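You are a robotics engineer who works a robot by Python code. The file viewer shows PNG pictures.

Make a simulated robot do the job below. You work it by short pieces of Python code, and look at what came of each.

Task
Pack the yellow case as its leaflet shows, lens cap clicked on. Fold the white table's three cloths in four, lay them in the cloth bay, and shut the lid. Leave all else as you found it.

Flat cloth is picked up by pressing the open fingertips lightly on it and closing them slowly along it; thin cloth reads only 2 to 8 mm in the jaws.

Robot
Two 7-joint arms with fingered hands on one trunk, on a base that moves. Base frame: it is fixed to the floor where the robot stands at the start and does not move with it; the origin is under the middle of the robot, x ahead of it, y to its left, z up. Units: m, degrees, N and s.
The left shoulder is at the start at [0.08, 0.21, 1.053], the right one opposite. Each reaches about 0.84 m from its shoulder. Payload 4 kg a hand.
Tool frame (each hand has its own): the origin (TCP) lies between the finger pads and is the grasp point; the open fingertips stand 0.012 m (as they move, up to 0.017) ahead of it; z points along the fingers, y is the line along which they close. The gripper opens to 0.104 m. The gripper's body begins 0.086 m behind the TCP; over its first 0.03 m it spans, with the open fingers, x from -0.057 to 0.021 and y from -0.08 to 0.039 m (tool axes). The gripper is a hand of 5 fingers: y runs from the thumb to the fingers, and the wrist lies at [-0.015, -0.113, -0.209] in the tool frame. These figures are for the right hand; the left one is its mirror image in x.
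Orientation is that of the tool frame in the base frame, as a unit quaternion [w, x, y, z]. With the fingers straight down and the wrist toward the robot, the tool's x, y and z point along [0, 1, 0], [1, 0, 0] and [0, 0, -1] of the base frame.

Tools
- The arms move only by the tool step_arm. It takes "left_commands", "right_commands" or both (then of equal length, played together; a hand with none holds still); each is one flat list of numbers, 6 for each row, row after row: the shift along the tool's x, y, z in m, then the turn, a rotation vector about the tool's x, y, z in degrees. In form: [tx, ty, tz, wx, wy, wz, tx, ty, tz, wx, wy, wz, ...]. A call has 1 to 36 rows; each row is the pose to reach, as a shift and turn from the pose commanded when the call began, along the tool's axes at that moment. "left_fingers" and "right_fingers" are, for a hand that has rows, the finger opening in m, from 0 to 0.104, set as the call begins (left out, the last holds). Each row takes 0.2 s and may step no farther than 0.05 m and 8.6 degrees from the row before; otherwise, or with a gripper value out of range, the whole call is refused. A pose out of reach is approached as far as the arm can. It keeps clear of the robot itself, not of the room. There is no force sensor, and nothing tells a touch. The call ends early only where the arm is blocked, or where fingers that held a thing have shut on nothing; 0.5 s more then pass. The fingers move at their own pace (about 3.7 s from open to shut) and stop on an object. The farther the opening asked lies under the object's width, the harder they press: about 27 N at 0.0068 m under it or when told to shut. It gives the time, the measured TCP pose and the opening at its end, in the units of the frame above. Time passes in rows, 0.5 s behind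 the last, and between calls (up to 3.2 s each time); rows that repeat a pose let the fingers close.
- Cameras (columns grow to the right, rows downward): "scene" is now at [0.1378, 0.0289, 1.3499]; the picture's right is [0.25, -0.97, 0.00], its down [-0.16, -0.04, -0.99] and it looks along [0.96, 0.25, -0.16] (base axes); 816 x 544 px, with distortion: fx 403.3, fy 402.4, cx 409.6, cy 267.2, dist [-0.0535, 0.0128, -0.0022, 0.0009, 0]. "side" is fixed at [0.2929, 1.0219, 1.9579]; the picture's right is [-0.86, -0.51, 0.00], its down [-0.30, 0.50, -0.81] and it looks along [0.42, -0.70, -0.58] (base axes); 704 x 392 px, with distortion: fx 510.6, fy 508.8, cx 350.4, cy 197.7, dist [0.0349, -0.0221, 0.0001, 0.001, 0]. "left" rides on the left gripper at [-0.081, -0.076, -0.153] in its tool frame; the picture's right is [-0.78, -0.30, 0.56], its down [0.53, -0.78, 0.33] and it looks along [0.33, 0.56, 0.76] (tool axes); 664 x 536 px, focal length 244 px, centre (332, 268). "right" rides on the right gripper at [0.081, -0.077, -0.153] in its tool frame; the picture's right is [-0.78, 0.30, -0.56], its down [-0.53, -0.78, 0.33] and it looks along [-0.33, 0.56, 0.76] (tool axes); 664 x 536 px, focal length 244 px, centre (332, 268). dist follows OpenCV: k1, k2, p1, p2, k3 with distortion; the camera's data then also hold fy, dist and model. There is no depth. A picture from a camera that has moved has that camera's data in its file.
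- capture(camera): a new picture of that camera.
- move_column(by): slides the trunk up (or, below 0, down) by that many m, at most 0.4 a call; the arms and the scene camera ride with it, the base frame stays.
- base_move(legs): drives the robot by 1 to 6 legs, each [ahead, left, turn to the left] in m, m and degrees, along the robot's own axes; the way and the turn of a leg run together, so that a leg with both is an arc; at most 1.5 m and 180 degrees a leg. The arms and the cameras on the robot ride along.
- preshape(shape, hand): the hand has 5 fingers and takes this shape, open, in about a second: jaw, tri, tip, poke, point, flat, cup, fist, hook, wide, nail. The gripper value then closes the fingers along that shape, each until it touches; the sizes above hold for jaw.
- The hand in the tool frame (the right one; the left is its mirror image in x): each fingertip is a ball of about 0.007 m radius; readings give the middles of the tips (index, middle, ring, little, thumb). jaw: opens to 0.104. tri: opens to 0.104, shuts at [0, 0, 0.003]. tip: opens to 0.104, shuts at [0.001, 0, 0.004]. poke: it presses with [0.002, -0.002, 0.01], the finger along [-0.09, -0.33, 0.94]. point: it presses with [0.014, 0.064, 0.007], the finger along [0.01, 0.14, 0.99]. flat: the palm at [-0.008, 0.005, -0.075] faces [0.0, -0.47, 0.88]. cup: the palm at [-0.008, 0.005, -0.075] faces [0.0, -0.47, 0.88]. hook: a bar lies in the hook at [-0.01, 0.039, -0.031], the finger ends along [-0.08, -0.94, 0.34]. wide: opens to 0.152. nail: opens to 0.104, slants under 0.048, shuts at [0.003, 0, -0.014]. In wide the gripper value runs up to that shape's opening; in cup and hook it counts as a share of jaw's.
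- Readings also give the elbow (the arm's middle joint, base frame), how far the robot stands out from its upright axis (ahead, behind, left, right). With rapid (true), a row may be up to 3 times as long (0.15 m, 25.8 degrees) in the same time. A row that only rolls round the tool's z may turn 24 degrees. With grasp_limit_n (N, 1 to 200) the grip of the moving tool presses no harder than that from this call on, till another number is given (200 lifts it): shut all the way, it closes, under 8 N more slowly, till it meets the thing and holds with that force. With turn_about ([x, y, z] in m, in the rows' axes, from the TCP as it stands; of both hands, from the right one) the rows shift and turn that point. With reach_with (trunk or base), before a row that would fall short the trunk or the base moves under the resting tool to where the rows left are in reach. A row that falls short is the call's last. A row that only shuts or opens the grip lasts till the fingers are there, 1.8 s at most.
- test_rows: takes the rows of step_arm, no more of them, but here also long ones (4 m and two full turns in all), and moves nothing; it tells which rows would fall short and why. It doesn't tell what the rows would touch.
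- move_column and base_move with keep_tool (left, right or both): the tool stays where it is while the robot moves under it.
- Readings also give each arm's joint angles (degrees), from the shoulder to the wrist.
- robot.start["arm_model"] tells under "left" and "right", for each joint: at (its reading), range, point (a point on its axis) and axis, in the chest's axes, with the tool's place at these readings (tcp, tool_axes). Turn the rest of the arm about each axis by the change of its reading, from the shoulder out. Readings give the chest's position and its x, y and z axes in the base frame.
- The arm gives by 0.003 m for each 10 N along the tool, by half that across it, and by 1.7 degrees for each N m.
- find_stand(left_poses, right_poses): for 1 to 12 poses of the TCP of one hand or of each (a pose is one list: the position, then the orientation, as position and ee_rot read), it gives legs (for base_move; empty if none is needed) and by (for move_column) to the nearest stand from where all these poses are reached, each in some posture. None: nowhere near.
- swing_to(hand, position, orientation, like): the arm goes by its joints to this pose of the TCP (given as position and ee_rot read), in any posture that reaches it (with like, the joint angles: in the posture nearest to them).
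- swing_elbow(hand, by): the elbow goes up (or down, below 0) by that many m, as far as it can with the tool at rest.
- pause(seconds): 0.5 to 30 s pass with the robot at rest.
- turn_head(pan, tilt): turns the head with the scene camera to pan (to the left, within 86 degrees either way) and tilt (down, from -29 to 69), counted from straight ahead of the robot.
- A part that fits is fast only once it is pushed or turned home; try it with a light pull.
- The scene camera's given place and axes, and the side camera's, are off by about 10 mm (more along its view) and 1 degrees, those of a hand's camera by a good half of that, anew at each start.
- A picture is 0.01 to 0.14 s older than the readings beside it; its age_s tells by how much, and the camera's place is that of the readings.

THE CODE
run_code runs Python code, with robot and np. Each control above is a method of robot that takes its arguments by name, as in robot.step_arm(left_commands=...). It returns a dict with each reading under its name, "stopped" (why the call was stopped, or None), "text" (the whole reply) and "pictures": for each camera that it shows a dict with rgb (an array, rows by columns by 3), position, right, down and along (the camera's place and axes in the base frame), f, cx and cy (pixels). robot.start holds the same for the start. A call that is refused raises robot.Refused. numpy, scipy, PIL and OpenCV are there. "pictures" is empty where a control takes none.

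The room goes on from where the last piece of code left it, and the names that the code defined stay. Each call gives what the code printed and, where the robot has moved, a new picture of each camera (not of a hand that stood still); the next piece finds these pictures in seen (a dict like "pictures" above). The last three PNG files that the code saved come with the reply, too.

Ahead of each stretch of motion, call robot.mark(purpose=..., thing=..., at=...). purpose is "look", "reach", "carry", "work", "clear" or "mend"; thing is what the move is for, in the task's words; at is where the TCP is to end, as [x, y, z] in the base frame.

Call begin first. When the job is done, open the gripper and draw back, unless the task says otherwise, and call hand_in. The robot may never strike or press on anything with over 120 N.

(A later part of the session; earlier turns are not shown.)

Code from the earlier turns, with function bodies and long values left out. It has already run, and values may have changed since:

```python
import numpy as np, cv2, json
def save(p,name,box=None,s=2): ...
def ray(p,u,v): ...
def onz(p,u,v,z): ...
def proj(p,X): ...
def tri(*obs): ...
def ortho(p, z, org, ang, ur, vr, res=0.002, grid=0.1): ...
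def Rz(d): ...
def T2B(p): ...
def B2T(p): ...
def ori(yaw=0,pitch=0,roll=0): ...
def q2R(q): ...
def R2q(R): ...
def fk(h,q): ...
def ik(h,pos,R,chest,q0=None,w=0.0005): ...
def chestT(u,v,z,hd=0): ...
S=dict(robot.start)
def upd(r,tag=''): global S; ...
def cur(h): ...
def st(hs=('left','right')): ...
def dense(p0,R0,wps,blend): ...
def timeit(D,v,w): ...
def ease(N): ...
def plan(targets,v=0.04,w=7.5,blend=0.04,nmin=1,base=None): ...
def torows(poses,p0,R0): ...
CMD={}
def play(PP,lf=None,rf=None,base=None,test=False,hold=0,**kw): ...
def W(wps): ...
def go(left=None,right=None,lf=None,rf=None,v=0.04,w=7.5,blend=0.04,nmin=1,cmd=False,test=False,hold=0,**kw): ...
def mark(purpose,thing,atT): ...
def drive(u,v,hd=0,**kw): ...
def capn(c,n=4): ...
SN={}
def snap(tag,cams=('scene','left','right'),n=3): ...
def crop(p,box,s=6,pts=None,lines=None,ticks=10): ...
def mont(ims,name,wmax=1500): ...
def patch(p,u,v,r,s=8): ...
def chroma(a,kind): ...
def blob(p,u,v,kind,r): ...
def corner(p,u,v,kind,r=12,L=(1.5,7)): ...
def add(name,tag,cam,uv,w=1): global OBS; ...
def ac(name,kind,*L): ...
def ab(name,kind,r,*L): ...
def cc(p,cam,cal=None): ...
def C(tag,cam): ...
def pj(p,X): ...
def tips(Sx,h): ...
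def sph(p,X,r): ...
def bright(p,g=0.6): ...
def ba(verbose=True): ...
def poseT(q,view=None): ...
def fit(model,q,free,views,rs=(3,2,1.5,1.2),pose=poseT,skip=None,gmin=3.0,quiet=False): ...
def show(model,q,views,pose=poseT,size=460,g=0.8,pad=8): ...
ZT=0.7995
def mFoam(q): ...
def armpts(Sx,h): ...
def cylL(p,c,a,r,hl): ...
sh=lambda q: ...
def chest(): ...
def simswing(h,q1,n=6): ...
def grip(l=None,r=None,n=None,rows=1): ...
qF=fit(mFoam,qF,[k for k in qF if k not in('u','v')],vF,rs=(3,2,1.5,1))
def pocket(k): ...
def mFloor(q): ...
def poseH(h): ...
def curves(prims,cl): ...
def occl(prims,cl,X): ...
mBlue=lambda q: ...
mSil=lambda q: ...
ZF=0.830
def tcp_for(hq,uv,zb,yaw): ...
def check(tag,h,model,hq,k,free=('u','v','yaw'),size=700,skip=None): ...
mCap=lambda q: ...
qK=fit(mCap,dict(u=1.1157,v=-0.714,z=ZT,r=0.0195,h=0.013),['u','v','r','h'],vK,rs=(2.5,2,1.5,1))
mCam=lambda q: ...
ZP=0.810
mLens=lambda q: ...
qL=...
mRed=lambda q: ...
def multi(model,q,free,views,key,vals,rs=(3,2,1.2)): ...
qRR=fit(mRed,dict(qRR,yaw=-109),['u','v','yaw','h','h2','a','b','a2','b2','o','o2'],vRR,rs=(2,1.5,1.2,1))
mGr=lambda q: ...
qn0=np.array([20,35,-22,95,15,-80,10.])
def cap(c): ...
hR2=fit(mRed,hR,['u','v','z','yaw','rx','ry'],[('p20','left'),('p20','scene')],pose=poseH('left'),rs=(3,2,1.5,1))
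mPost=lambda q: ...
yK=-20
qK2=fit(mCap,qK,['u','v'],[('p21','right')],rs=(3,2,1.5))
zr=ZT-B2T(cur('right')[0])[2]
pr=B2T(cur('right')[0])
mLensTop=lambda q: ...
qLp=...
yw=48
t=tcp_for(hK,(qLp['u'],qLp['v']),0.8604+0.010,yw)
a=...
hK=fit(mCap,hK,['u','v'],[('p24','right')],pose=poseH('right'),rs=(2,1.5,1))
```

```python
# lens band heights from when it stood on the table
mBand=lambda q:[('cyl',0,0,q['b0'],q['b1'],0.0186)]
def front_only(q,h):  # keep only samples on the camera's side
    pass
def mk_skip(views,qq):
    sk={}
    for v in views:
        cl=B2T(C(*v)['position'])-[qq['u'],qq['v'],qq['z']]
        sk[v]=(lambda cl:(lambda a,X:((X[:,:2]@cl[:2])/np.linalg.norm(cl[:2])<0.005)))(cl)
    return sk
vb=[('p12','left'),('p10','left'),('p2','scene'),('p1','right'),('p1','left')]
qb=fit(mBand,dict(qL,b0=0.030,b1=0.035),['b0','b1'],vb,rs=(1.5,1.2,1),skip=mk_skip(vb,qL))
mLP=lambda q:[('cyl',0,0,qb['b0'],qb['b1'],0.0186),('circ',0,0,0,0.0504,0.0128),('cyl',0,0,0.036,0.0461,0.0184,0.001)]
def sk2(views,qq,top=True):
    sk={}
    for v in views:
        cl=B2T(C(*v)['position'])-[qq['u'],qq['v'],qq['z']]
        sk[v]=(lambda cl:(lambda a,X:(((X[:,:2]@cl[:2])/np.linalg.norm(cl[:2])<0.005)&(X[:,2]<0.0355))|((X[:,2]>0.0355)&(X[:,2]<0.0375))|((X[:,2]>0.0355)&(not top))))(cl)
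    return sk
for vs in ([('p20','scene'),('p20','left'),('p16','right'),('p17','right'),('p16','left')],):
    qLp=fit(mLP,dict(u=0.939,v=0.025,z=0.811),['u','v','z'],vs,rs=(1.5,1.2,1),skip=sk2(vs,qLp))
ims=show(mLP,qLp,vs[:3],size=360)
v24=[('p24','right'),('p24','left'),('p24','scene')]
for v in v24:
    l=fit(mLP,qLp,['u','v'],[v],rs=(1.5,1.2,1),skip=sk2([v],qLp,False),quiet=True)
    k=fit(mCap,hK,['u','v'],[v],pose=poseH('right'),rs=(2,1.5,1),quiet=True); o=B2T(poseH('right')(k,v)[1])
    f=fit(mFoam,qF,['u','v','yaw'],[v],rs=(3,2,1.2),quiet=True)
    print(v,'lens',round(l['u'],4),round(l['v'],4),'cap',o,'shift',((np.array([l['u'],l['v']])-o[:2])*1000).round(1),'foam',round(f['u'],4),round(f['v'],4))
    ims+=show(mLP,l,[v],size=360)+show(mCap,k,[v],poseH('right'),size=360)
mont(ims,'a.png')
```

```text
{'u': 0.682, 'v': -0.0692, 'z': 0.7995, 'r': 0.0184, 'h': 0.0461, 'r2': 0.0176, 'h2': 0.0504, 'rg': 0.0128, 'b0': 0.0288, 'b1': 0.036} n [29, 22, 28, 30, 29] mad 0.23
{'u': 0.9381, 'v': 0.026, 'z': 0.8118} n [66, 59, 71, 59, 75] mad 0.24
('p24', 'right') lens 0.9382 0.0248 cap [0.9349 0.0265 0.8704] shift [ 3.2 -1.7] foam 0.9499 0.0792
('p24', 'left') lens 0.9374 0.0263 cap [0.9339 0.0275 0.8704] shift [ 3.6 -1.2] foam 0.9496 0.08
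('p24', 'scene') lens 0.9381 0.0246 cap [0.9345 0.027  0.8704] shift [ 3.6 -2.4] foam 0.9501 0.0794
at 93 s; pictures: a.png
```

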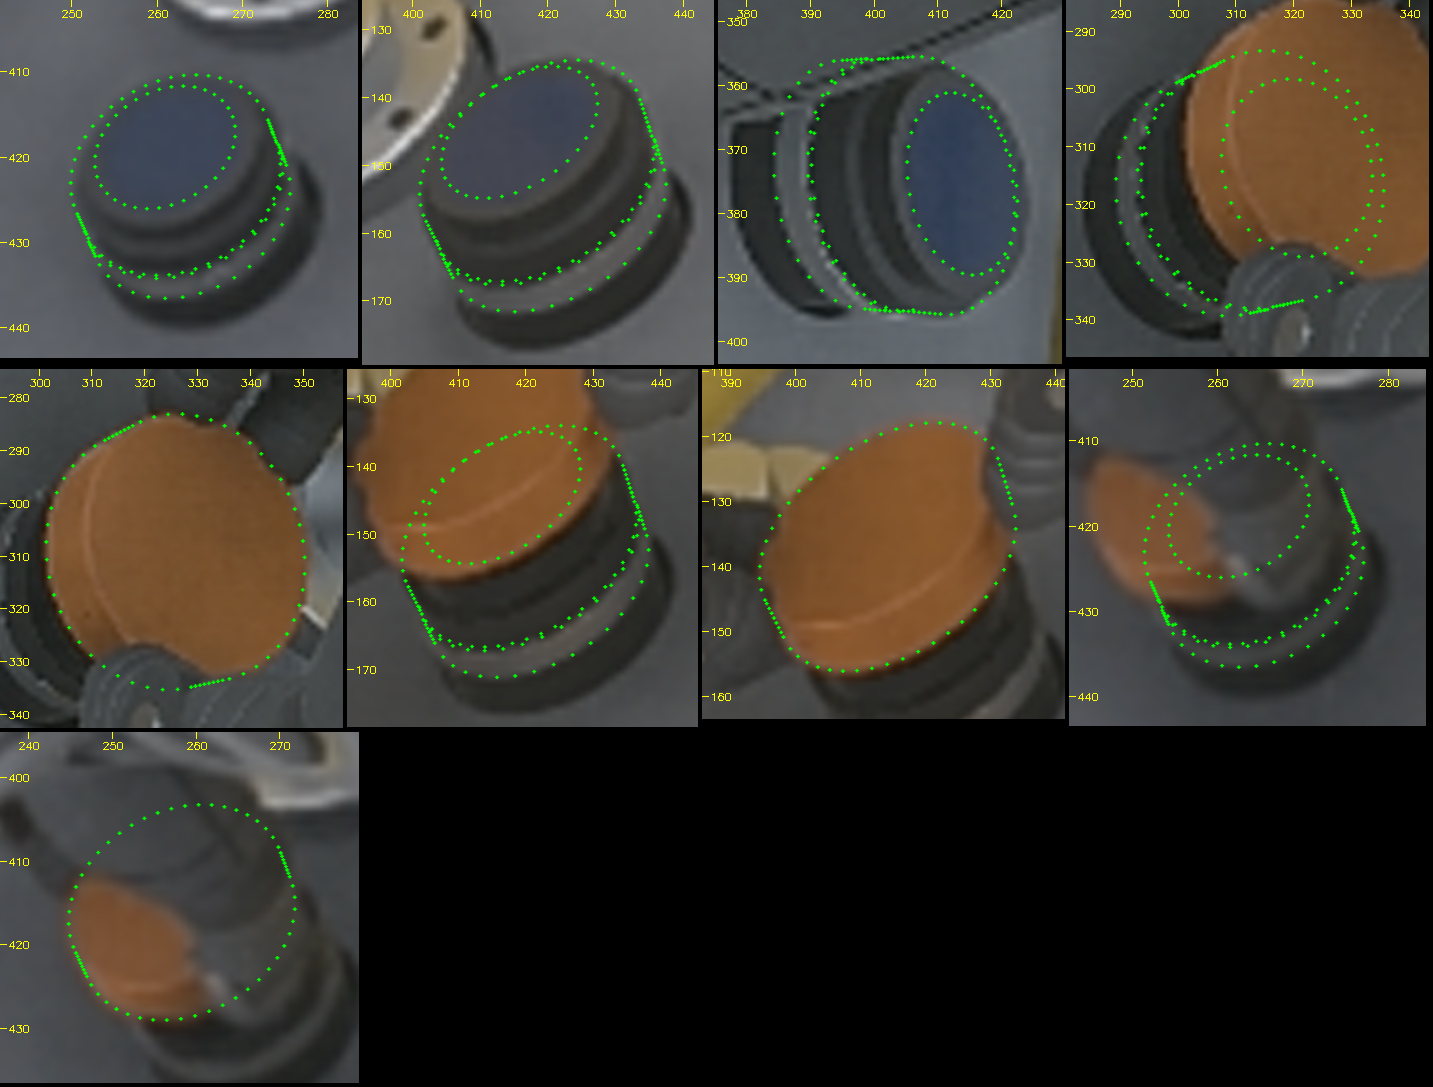

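```python
t=B2T(cur('right')[0])+[0.0035,-0.0017,0]; Rk=cur('right')[1]
mark('work','lens cap',(t[0],t[1],0.866))
r=go(right=[((t[0],t[1],0.879),ori(48)),((t[0],t[1],0.8705),ori(48))],v=0.004,blend=0.002)
tK=t.copy()
def capcheck(tag):
    snap(tag); st(['right']); print([S['right_fingertips'][i] for i in(0,1,4)])
    vs=[(tag,'right'),(tag,'left'),(tag,'scene')]
    l=fit(mLP,qLp,['u','v','z'],vs,rs=(2.5,1.5,1.2,1),skip=sk2(vs,qLp,False),quiet=True)
    k=fit(mCap,hK,['u','v','z','rx','ry'],vs[:2],pose=poseH('right'),rs=(3,2,1.5,1),quiet=True); o=B2T(poseH('right')(k,vs[0])[1])
    print('lens',[round(l[x],4) for x in'uvz'],'cap',o,'in hand',[round(k[x],4) for x in('u','v','z','rx','ry')],'cap bottom above lens bottom',round(o[2]-l['z'],4))
    mont([crop(bright(SN[tag]['right']),(260,255,380,375),5),crop(bright(SN[tag]['left']),(370,100,470,190),7)],'a.png')
capcheck('p25')
```

```text
t 93.9 base T [ 0.4643 -0.2011] -0.4 chest z 1.2024 head [-0.1, 38.0]
right [0.9396 0.0254 0.8705] y [0.668 0.745 0.   ] z [ 0.002 -0.001 -1.   ] gap 0.0318 tri q [-26.4, 48.8, -37.7, 63.3, 20.1, -67.4, 13.0] elb [ 0.74  -0.325  0.993]
[[0.0099, 0.0221, 0.0036], [-0.0089, 0.0218, 0.004], [0.0001, -0.0241, 0.0034]]
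lens [0.9393, 0.0252, 0.8096] cap [0.9401 0.0248 0.8566] in hand [-0.0001, -0.0007, -0.0139, -2.5566, -0.6395] cap bottom above lens bottom 0.047
at 94 s; pictures: scene, right, side, a.png
```

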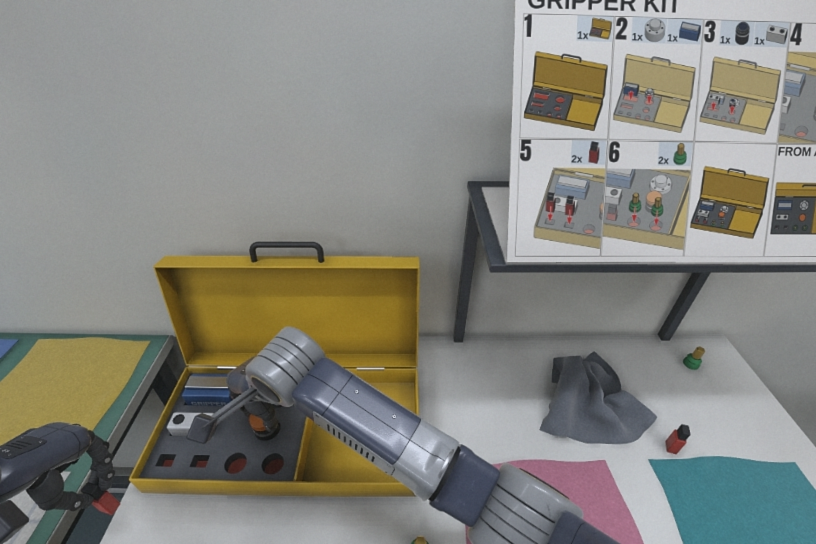

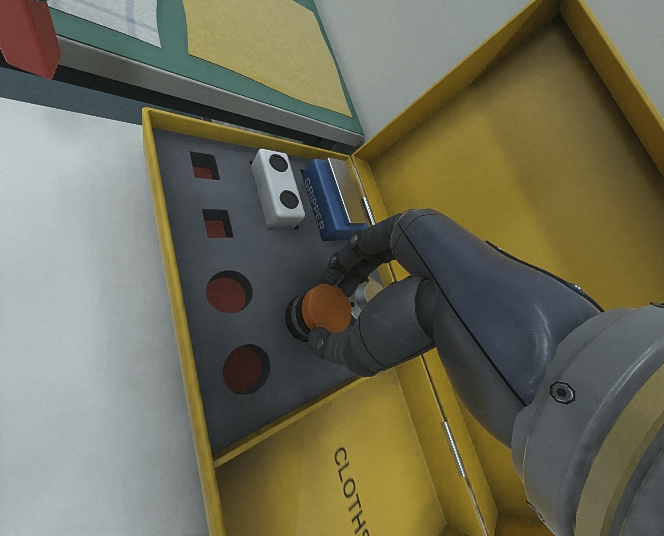

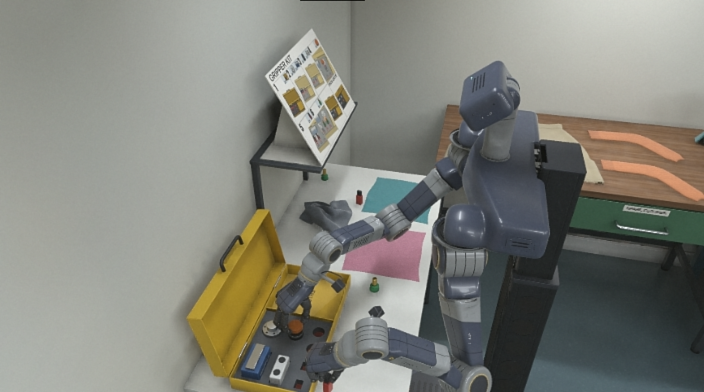

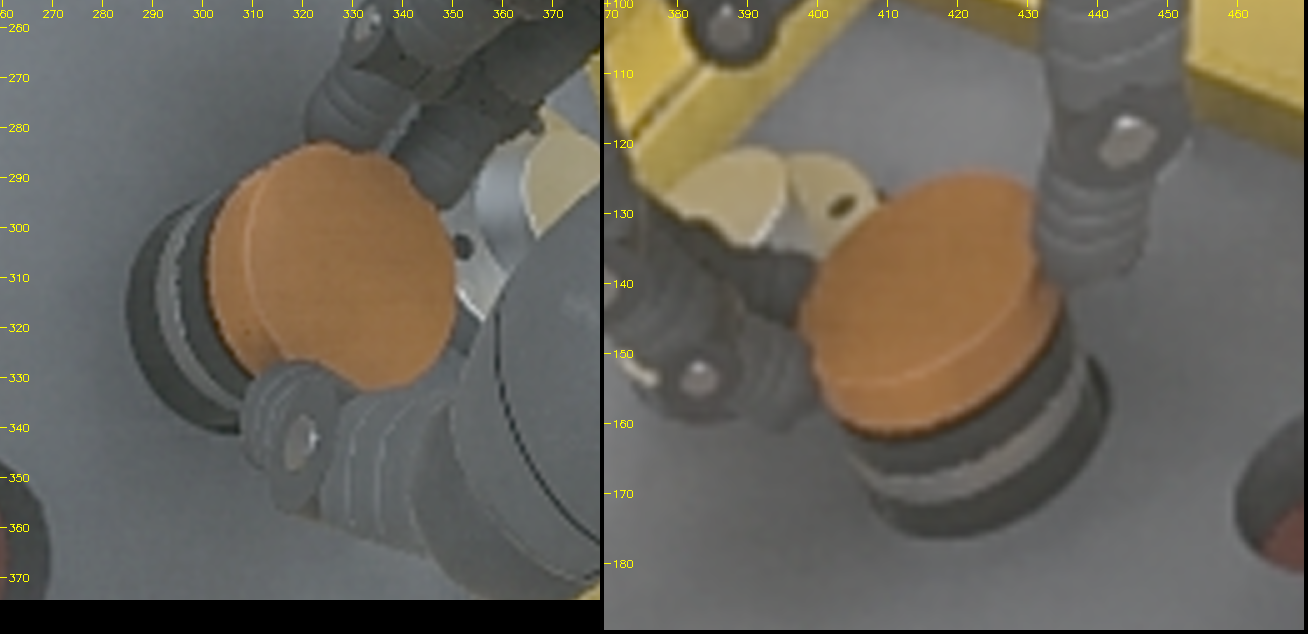

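```python
mark('work','lens cap',(tK[0],tK[1],0.8625))
r=go(right=[((tK[0],tK[1],0.8625),ori(48))],v=0.002,cmd=True)
capcheck('p26')
```

```text
right off target by [0.0005 0.0004 0.0038]
t 95.4 base T [ 0.4644 -0.2011] -0.4 chest z 1.2025 head [-0.1, 38.0]
right [0.9398 0.0258 0.8663] y [0.666 0.746 0.001] z [-0.004  0.005 -1.   ] gap 0.0315 tri q [-26.5, 48.6, -37.5, 62.6, 20.4, -66.5, 12.7] elb [ 0.739 -0.325  0.992]
[[0.0099, 0.0221, 0.0036], [-0.0099, 0.0209, 0.0047], [0.0006, -0.0245, 0.0036]]
lens [0.9395, 0.0254, 0.8094] cap [0.94   0.0253 0.8532] in hand [-0.0003, -0.0007, -0.013, -2.3774, -1.3513] cap bottom above lens bottom 0.0439
at 95 s; pictures: scene, right, side, a.png
```

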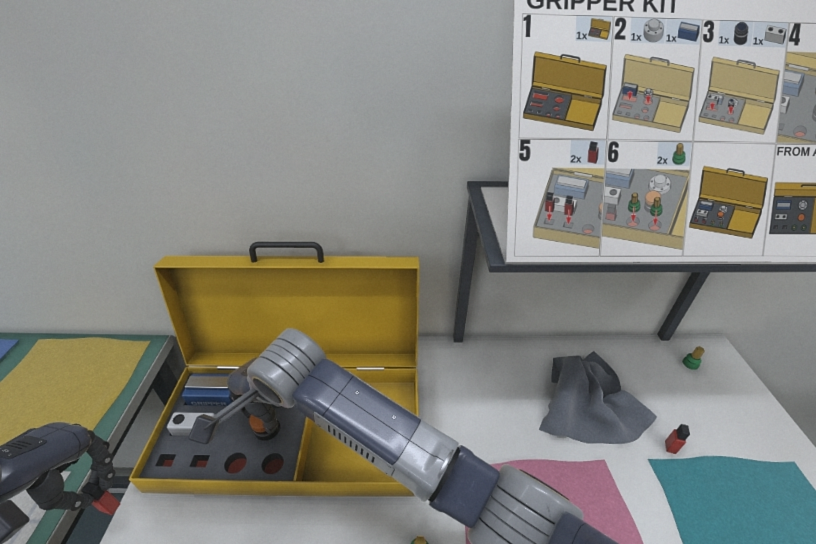

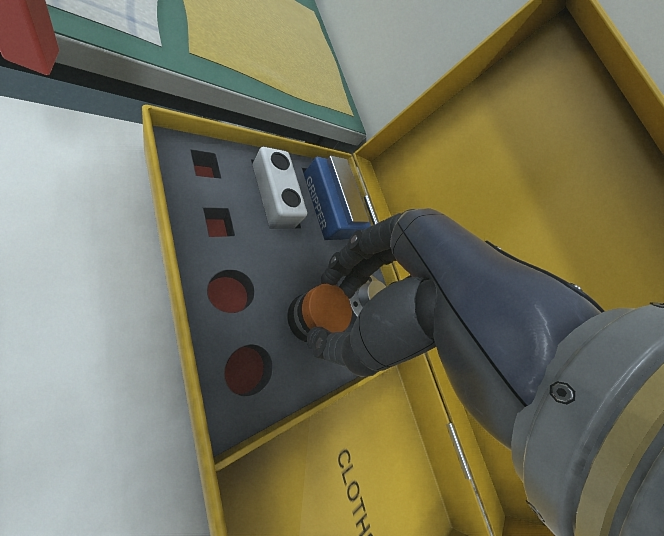

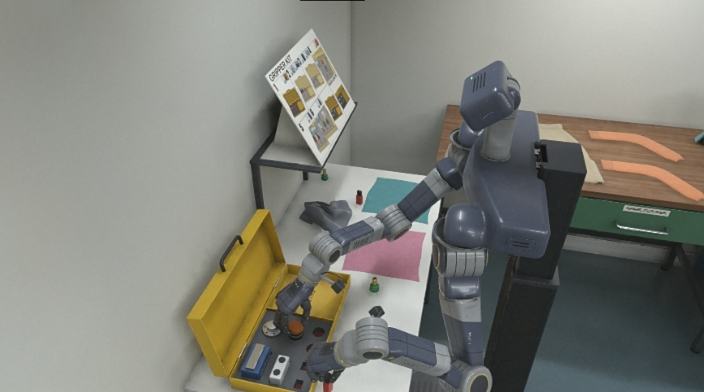

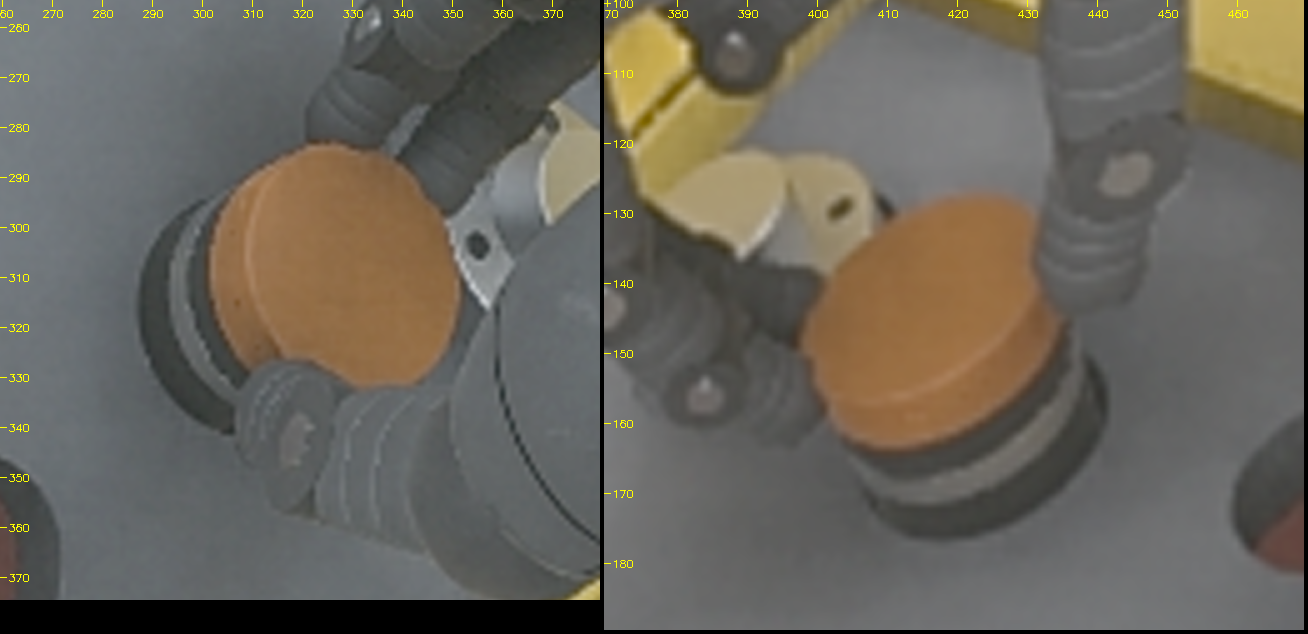

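```python
mark('work','lens cap',(tK[0],tK[1],0.872))
R48=ori(48)
PP={'right':[(T2B((tK[0],tK[1],z)),R48) for z in (0.861,0.860,0.860,0.863,0.867,0.870,0.872)]}
r=play(PP,base={'right':CMD['right']})
capcheck('p27')
```

```text
t 97.1 base T [ 0.4643 -0.2011] -0.4 chest z 1.2024 head [-0.1, 38.0]
right [0.9391 0.0254 0.8713] y [ 0.666  0.746 -0.005] z [-0.007 -0.001 -1.   ] gap 0.0306 tri q [-26.5, 48.9, -37.3, 63.2, 20.5, -67.7, 12.7] elb [ 0.74  -0.324  0.993]
[[0.0099, 0.0221, 0.0036], [-0.0078, 0.023, 0.0041], [-0.0013, -0.0234, 0.0026]]
lens [0.939, 0.025, 0.8098] cap [0.9398 0.0244 0.8575] in hand [-0.0002, -0.0013, -0.0138, -3.3835, -0.3616] cap bottom above lens bottom 0.0477
at 97 s; pictures: scene, right, side, a.png
```

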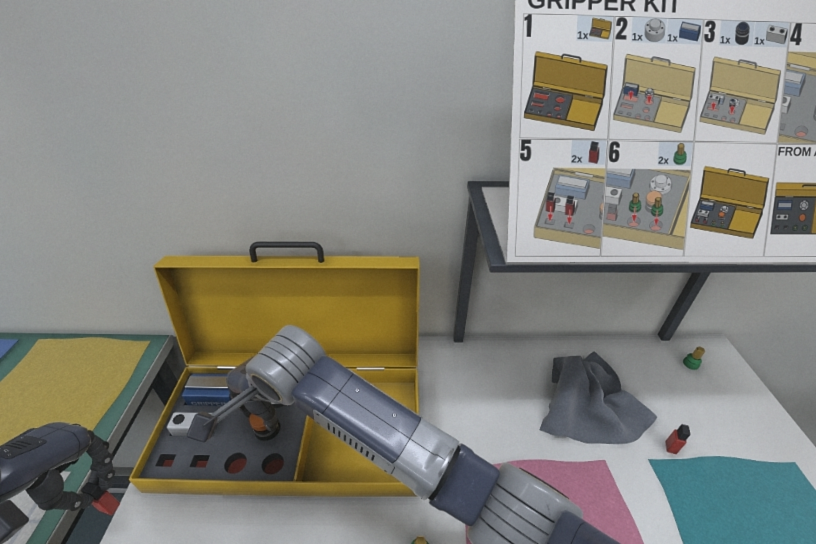

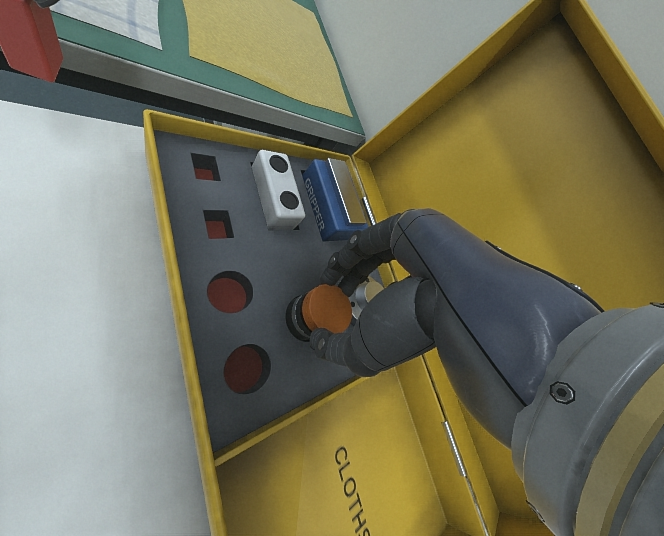

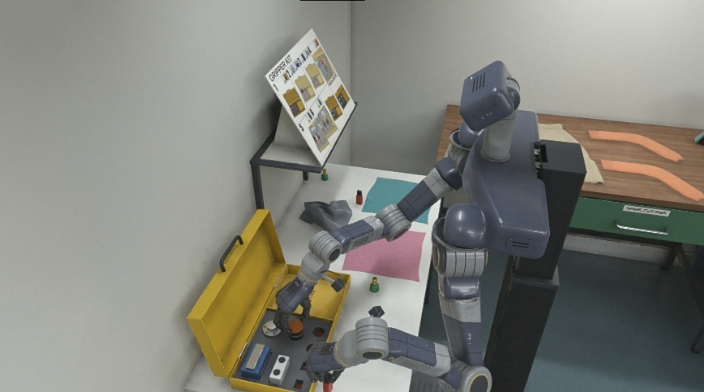

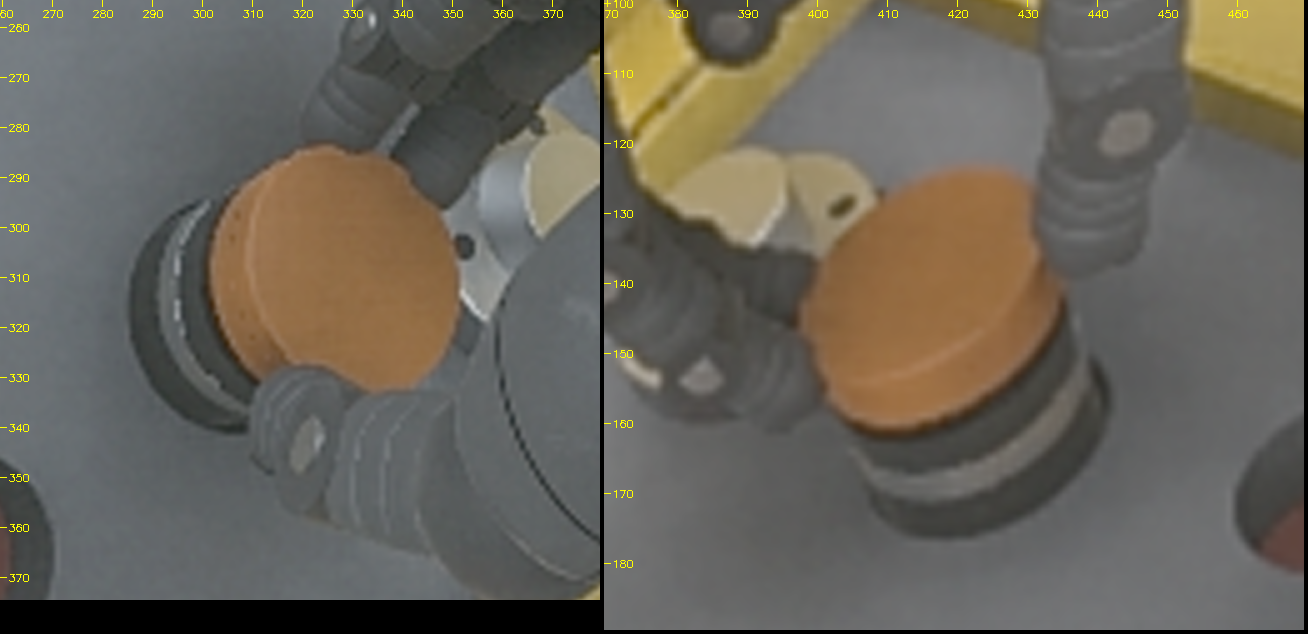

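```python
mark('work','lens cap',(tK[0],tK[1],0.856))
PP={'right':[(T2B((tK[0]-0.0002,tK[1]+0.0002,z)),R48) for z in (0.876,0.880,0.881,0.878,0.874,0.870,0.867,0.864,0.861,0.858,0.856,0.856)]}
r=play(PP,base={'right':CMD['right']},rf=0,grasp_limit_n=27)
capcheck('p28')
```

```text
right off target by [0.0008 0.0005 0.009 ]
t 99.6 base T [ 0.4644 -0.2012] -0.4 chest z 1.2026 head [-0.1, 38.0]
right [0.9398 0.0261 0.865 ] y [0.665 0.747 0.009] z [ 0.001  0.011 -1.   ] gap 0.0261 tri q [-26.6, 48.2, -37.2, 62.4, 20.1, -65.8, 12.4] elb [ 0.738 -0.326  0.991]
[[0.0095, 0.0203, 0.0043], [-0.0079, 0.0228, 0.0036], [0.0001, -0.024, 0.0026]]
lens [0.9389, 0.0255, 0.8096] cap [0.9399 0.0255 0.8521] in hand [-0.0006, -0.0006, -0.0129, -2.0364, -0.533] cap bottom above lens bottom 0.0425
at 100 s; pictures: scene, right, side, a.png
```

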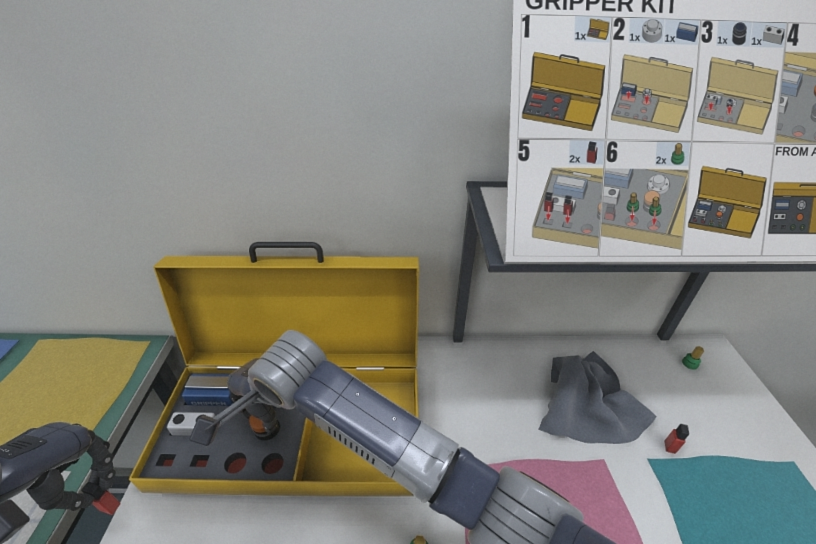

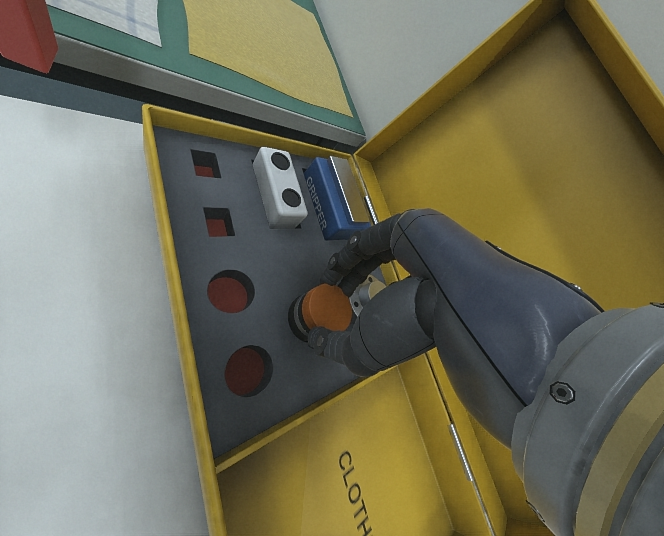

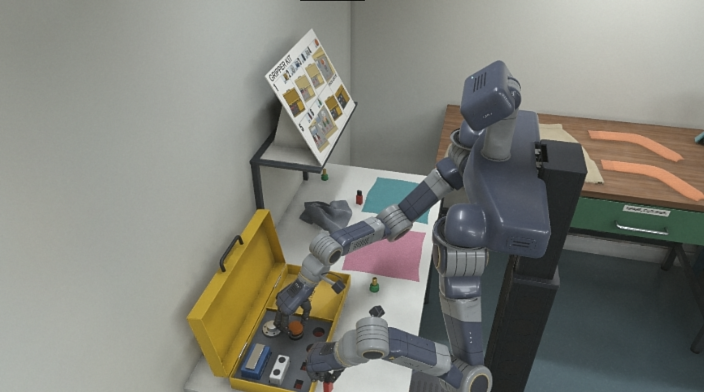

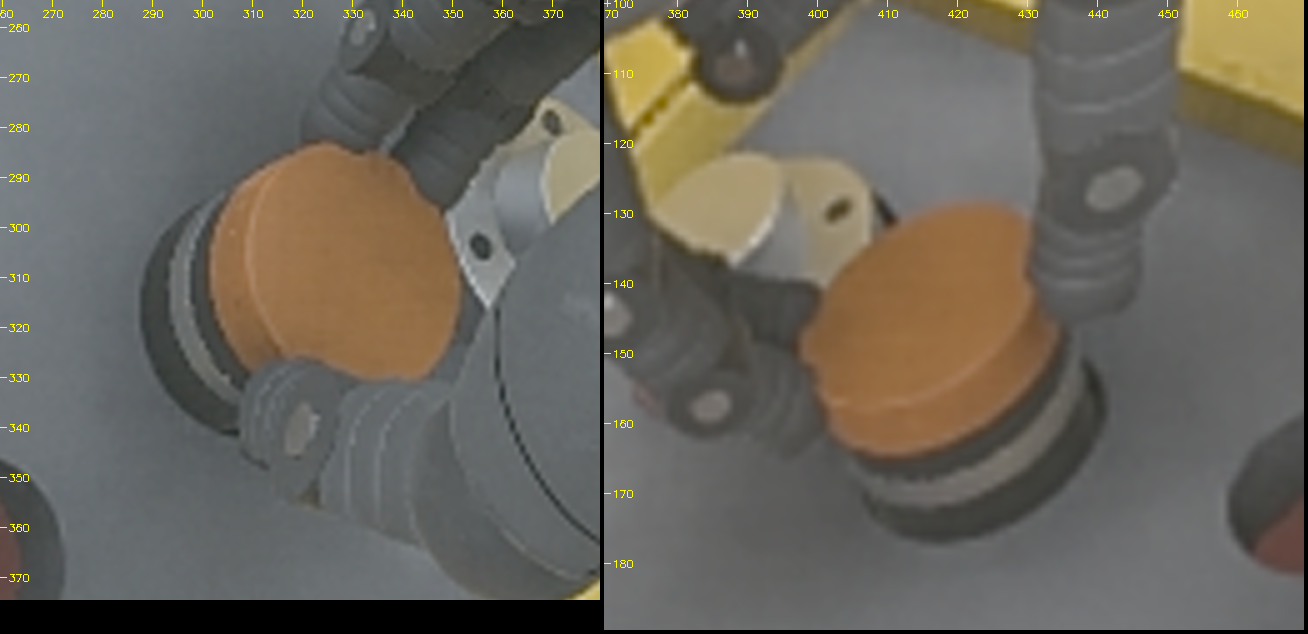

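```python
mark('work','lens cap',(tK[0],tK[1],0.871))
PP={'right':[(T2B((tK[0]-0.0002,tK[1]+0.0002,z)),R48) for z in (0.860,0.864,0.867,0.8695,0.871)]}
r=play(PP,base={'right':CMD['right']})
capcheck('p29')
```

```text
right off target by [-0.0004 -0.0004 -0.0014]
t 100.9 base T [ 0.4643 -0.2011] -0.4 chest z 1.2023 head [-0.1, 38.0]
right [0.9386 0.0252 0.8696] y [ 0.666  0.746 -0.005] z [-0.007 -0.001 -1.   ] gap 0.0261 tri q [-26.6, 48.6, -37.0, 63.3, 20.2, -67.6, 12.7] elb [ 0.739 -0.325  0.992]
[[0.0095, 0.0203, 0.0043], [-0.0085, 0.0202, 0.0027], [0.0021, -0.0232, 0.0032]]
lens [0.9376, 0.0248, 0.8133] cap [0.9384 0.0248 0.8562] in hand [-0.0005, -0.0002, -0.0134, -2.9849, -0.8965] cap bottom above lens bottom 0.0428
at 101 s; pictures: scene, right, side, a.png
```

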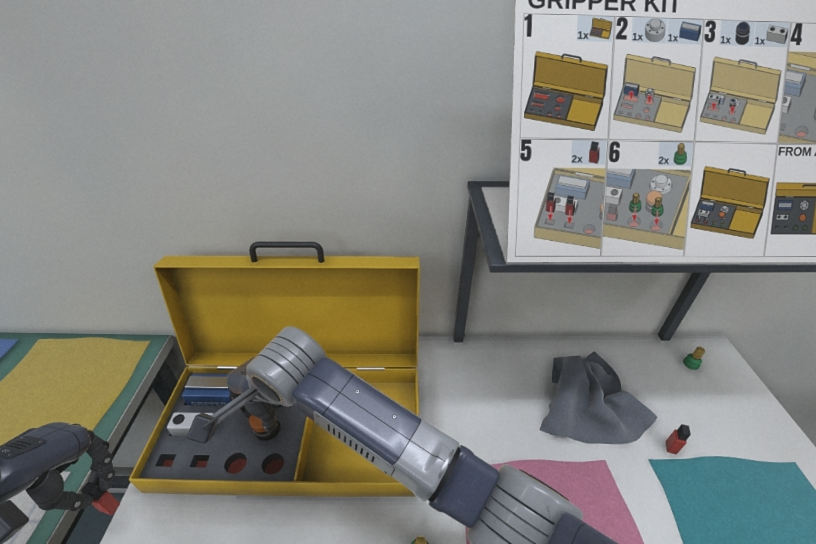

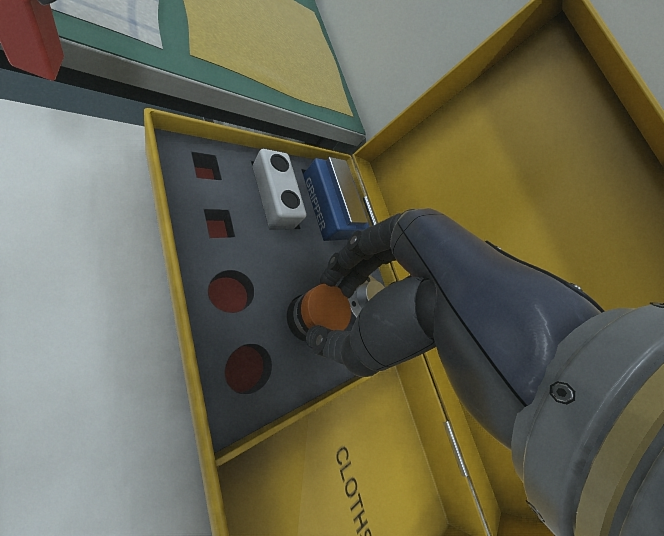

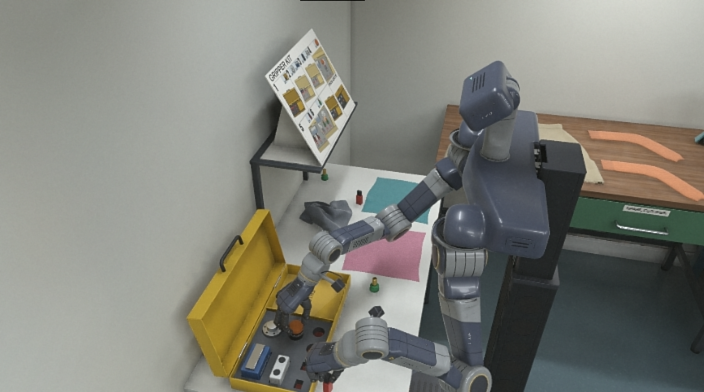

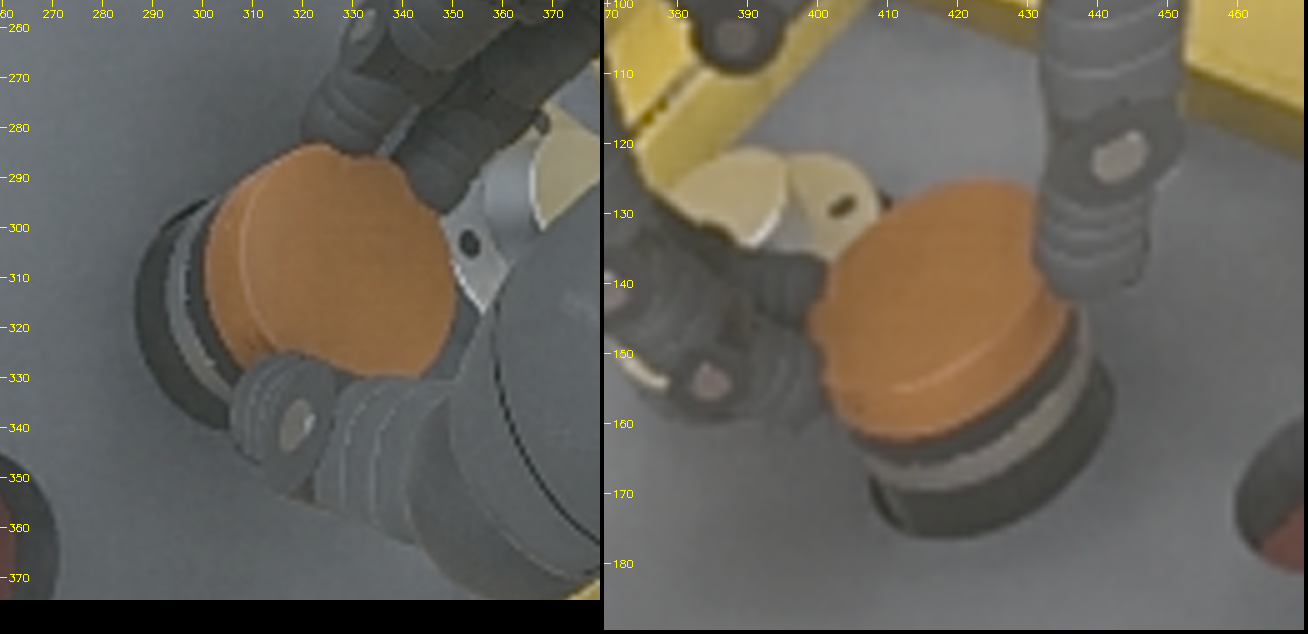

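```python
mark('clear','lens cap',(tK[0],tK[1],0.90))
PP={'right':[(T2B((tK[0],tK[1]+0.0002,z)),R48) for z in (0.8685,0.8668)]}
r=play(PP,base={'right':CMD['right']})
grip(r=0.048,n=12)
pr=B2T(cur('right')[0]); yb=qRR['yaw']+180
aR=[(pr+[0,0,0.035],ori(48),0.025),((0.90,-0.3,0.90),ori(58)),((qRR['u'],qRR['v'],0.898),ori(yb)),((qRR['u'],qRR['v'],0.885),ori(yb),0.015)]
r=go(right=aR+[((qRR['u'],qRR['v'],0.8535),ori(yb))],test=True)
for h,p,R in (('right',(0.9155,-0.652,0.855),ori(yb)),('right',(0.9155,-0.652,0.90),ori(yb)),('right',(0.9155,-0.652,0.855),ori(yb-180)),('right',(0.883,0.117,0.865),ori(0)),('right',(0.883,0.117,0.90),ori(0))):
    print(h,p,*ik(h,T2B(p),R,chest(),qn0))
snap('p30')
hR=fit(mRed,hR2,['u','v','z','yaw','rx','ry'],[('p30','left'),('p30','scene'),('p30','right'),('p24','right'),('p24','left'),('p24','scene')],pose=poseH('left'),rs=(3,2,1.5,1))
mont(show(mRed,hR,[('p30','left'),('p30','scene'),('p24','right')],poseH('left'),size=480,pad=15),'a.png')
```

```text
right gap 0.048 [[0.0089, 0.0311, 0.0037], [-0.0093, 0.0311, 0.004], [0.0003, -0.0325, 0.003]] [0.9389 0.0254 0.8666]
22 rows; every row is in reach
right fingertips at the last pose, as now bent (base frame): [[1.056, -0.33, 0.849], [1.073, -0.331, 0.849], [1.087, -0.369, 0.91], [1.099, -0.371, 0.916], [1.061, -0.394, 0.85]]
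right (0.9155, -0.652, 0.855) [  52.   49.  -15.   53.   49. -111. -100.] 0.0 [[ 0.666 -0.58   0.99 ]
 [ 0.892 -0.764  1.064]]
right (0.9155, -0.652, 0.9) [  53.   52.  -17.   57.   53. -115.  -95.] 0.0 [[ 0.669 -0.593  1.002]
 [ 0.892 -0.764  1.109]]
right (0.9155, -0.652, 0.855) [  27.   33.  -14.   78.  -31. -110.   82.] 0.0 [[ 0.671 -0.482  0.942]
 [ 0.939 -0.54   1.064]]
right (0.883, 0.117, 0.865) [-58.  66. -35.  27.  -4. -79.  77.] 0.0 [[ 0.692 -0.188  1.066]
 [ 0.77   0.102  1.074]]
right (0.883, 0.117, 0.9) [-57.  68. -35.  31.  -4. -83.  75.] 0.0 [[ 0.698 -0.188  1.073]
 [ 0.77   0.102  1.109]]
{'u': -0.003, 'v': 0.0001, 'z': -0.052, 'yaw': -4.83, 'h': 0.0404, 'a': 0.0155, 'b': 0.0205, 'h2': 0.06, 'a2': 0.0117, 'b2': 0.0171, 'o': 0.0001, 'o2': -0.0003, 'rx': 0.75, 'ry': -0.18} n [80, 80, 28, 40, 76, 81] mad 0.18
at 103 s; pictures: scene, right, side, a.png
```

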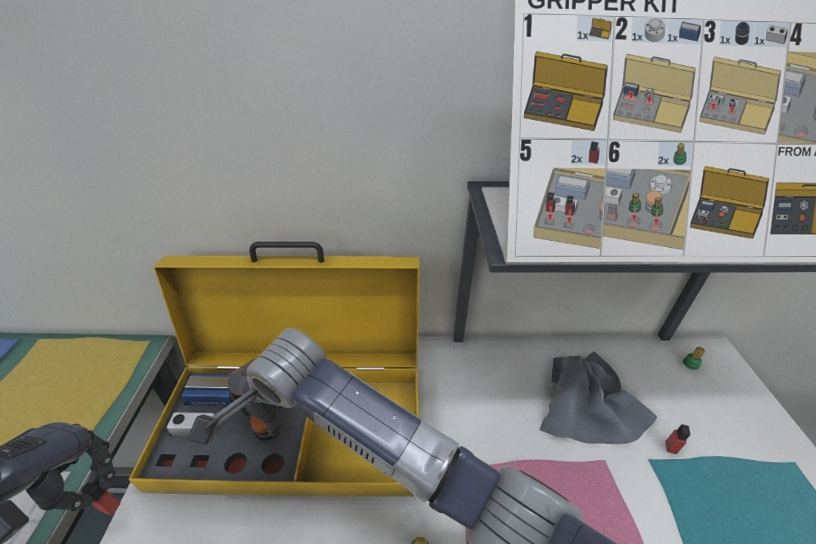

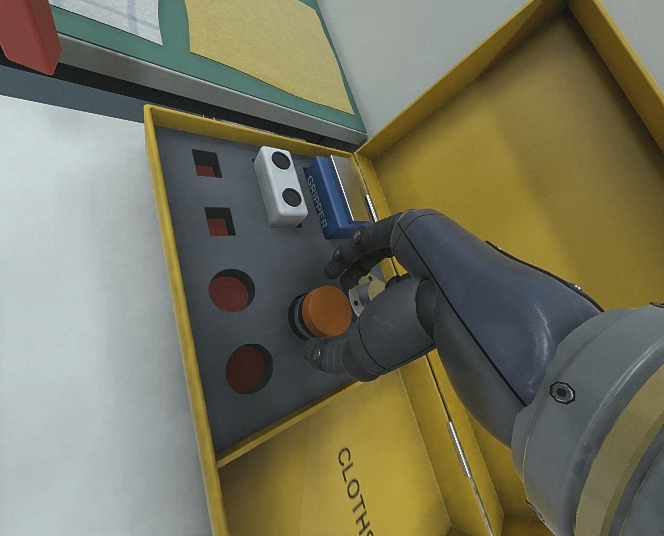

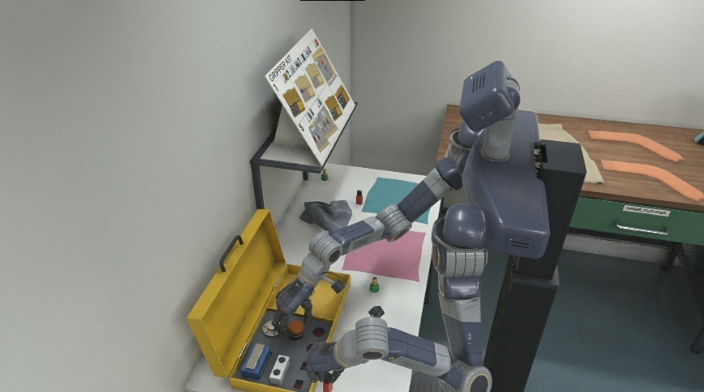

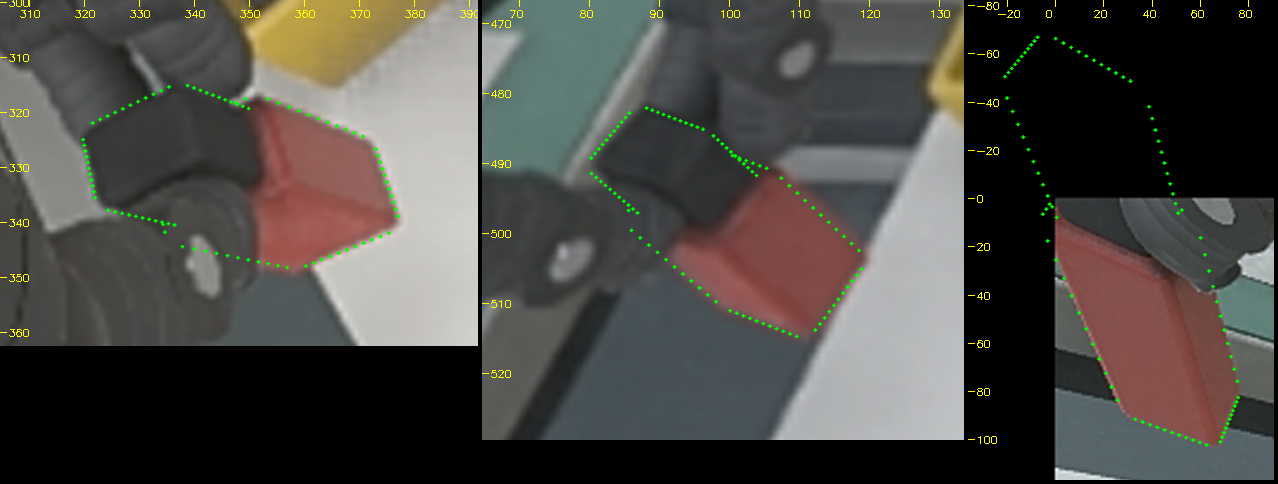

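```python
yl=qF['yaw']-hR['yaw']; t=tcp_for(hR,pocket('r1'),ZF+0.010,yl); print(t)
mark('carry','red finger (left hand); right hand reaches for the second',t-[0,0,0.03])
r=go(right=aR,left=[(t+[-0.002,0,0.024],ori(yl)),(t,ori(yl),0.012)],rf=0.028,blend=0.025)
snap('p31'); st()
hR,pk,py,o,oy=check('p31','left',mRed,hR,'r1',free=('u','v','yaw','rx','ry'))
x=fit(mRed,hR,['u','v','z','yaw','rx','ry'],[('p31','left'),('p31','scene')],pose=poseH('left'),rs=(2,1.5,1))
q2=fit(mRed,qRR,['u','v','yaw'],[('p31','right')],rs=(3,2,1.5))
mont(show(mRed,q2,[('p31','right')],pad=30,size=500)+show(mRed,x,[('p31','scene')],poseH('left'),pad=20,size=500),'b.png')
```

```text
[0.8864 0.1707 0.892 ]
left off target by [-0.0002 -0.0016  0.0006]
right off target by [-0.0016  0.0005 -0.0005]
t 108.5 base T [ 0.4643 -0.2011] -0.4 chest z 1.2028 head [-0.1, 38.0]
left [0.8863 0.1691 0.8926] y [ 0.997  0.081 -0.003] z [-0.003  0.    -1.   ] gap 0.009 tri q [84.5, 23.0, -57.8, 112.8, 29.8, -86.8, -9.0] elb [0.536 0.119 0.923]
right [ 0.9139 -0.6513  0.8845] y [0.337 0.942 0.004] z [ 0.005  0.003 -1.   ] gap 0.0294 tri q [62.7, 53.3, -36.8, 57.7, 67.9, -107.2, -91.7] elb [ 0.635 -0.621  1.011]
in hand {'u': -0.0041, 'v': 0.0012, 'z': -0.052, 'yaw': -4.118, 'rx': 1.0961, 'ry': 1.5801} 
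object [0.8819 0.1699 0.8406] yaw 0.53 pocket [0.8835 0.1705 0.83  ] yaw -0.02 shift mm [1.6 0.5]
{'u': -0.004, 'v': 0.0014, 'z': -0.0524, 'yaw': -3.8, 'h': 0.0404, 'a': 0.0155, 'b': 0.0205, 'h2': 0.06, 'a2': 0.0117, 'b2': 0.0171, 'o': 0.0001, 'o2': -0.0003, 'rx': 1.12, 'ry': 1.65} n [79, 75] mad 0.1
{'u': 0.9157, 'v': -0.6528, 'z': 0.7995, 'yaw': -110.87, 'h': 0.0404, 'a': 0.0155, 'b': 0.0205, 'h2': 0.06, 'a2': 0.0117, 'b2': 0.0171, 'o': 0.0001, 'o2': -0.0003} n [89] mad 0.27
at 109 s; pictures: scene, right, left, side, a.png, b.png
```

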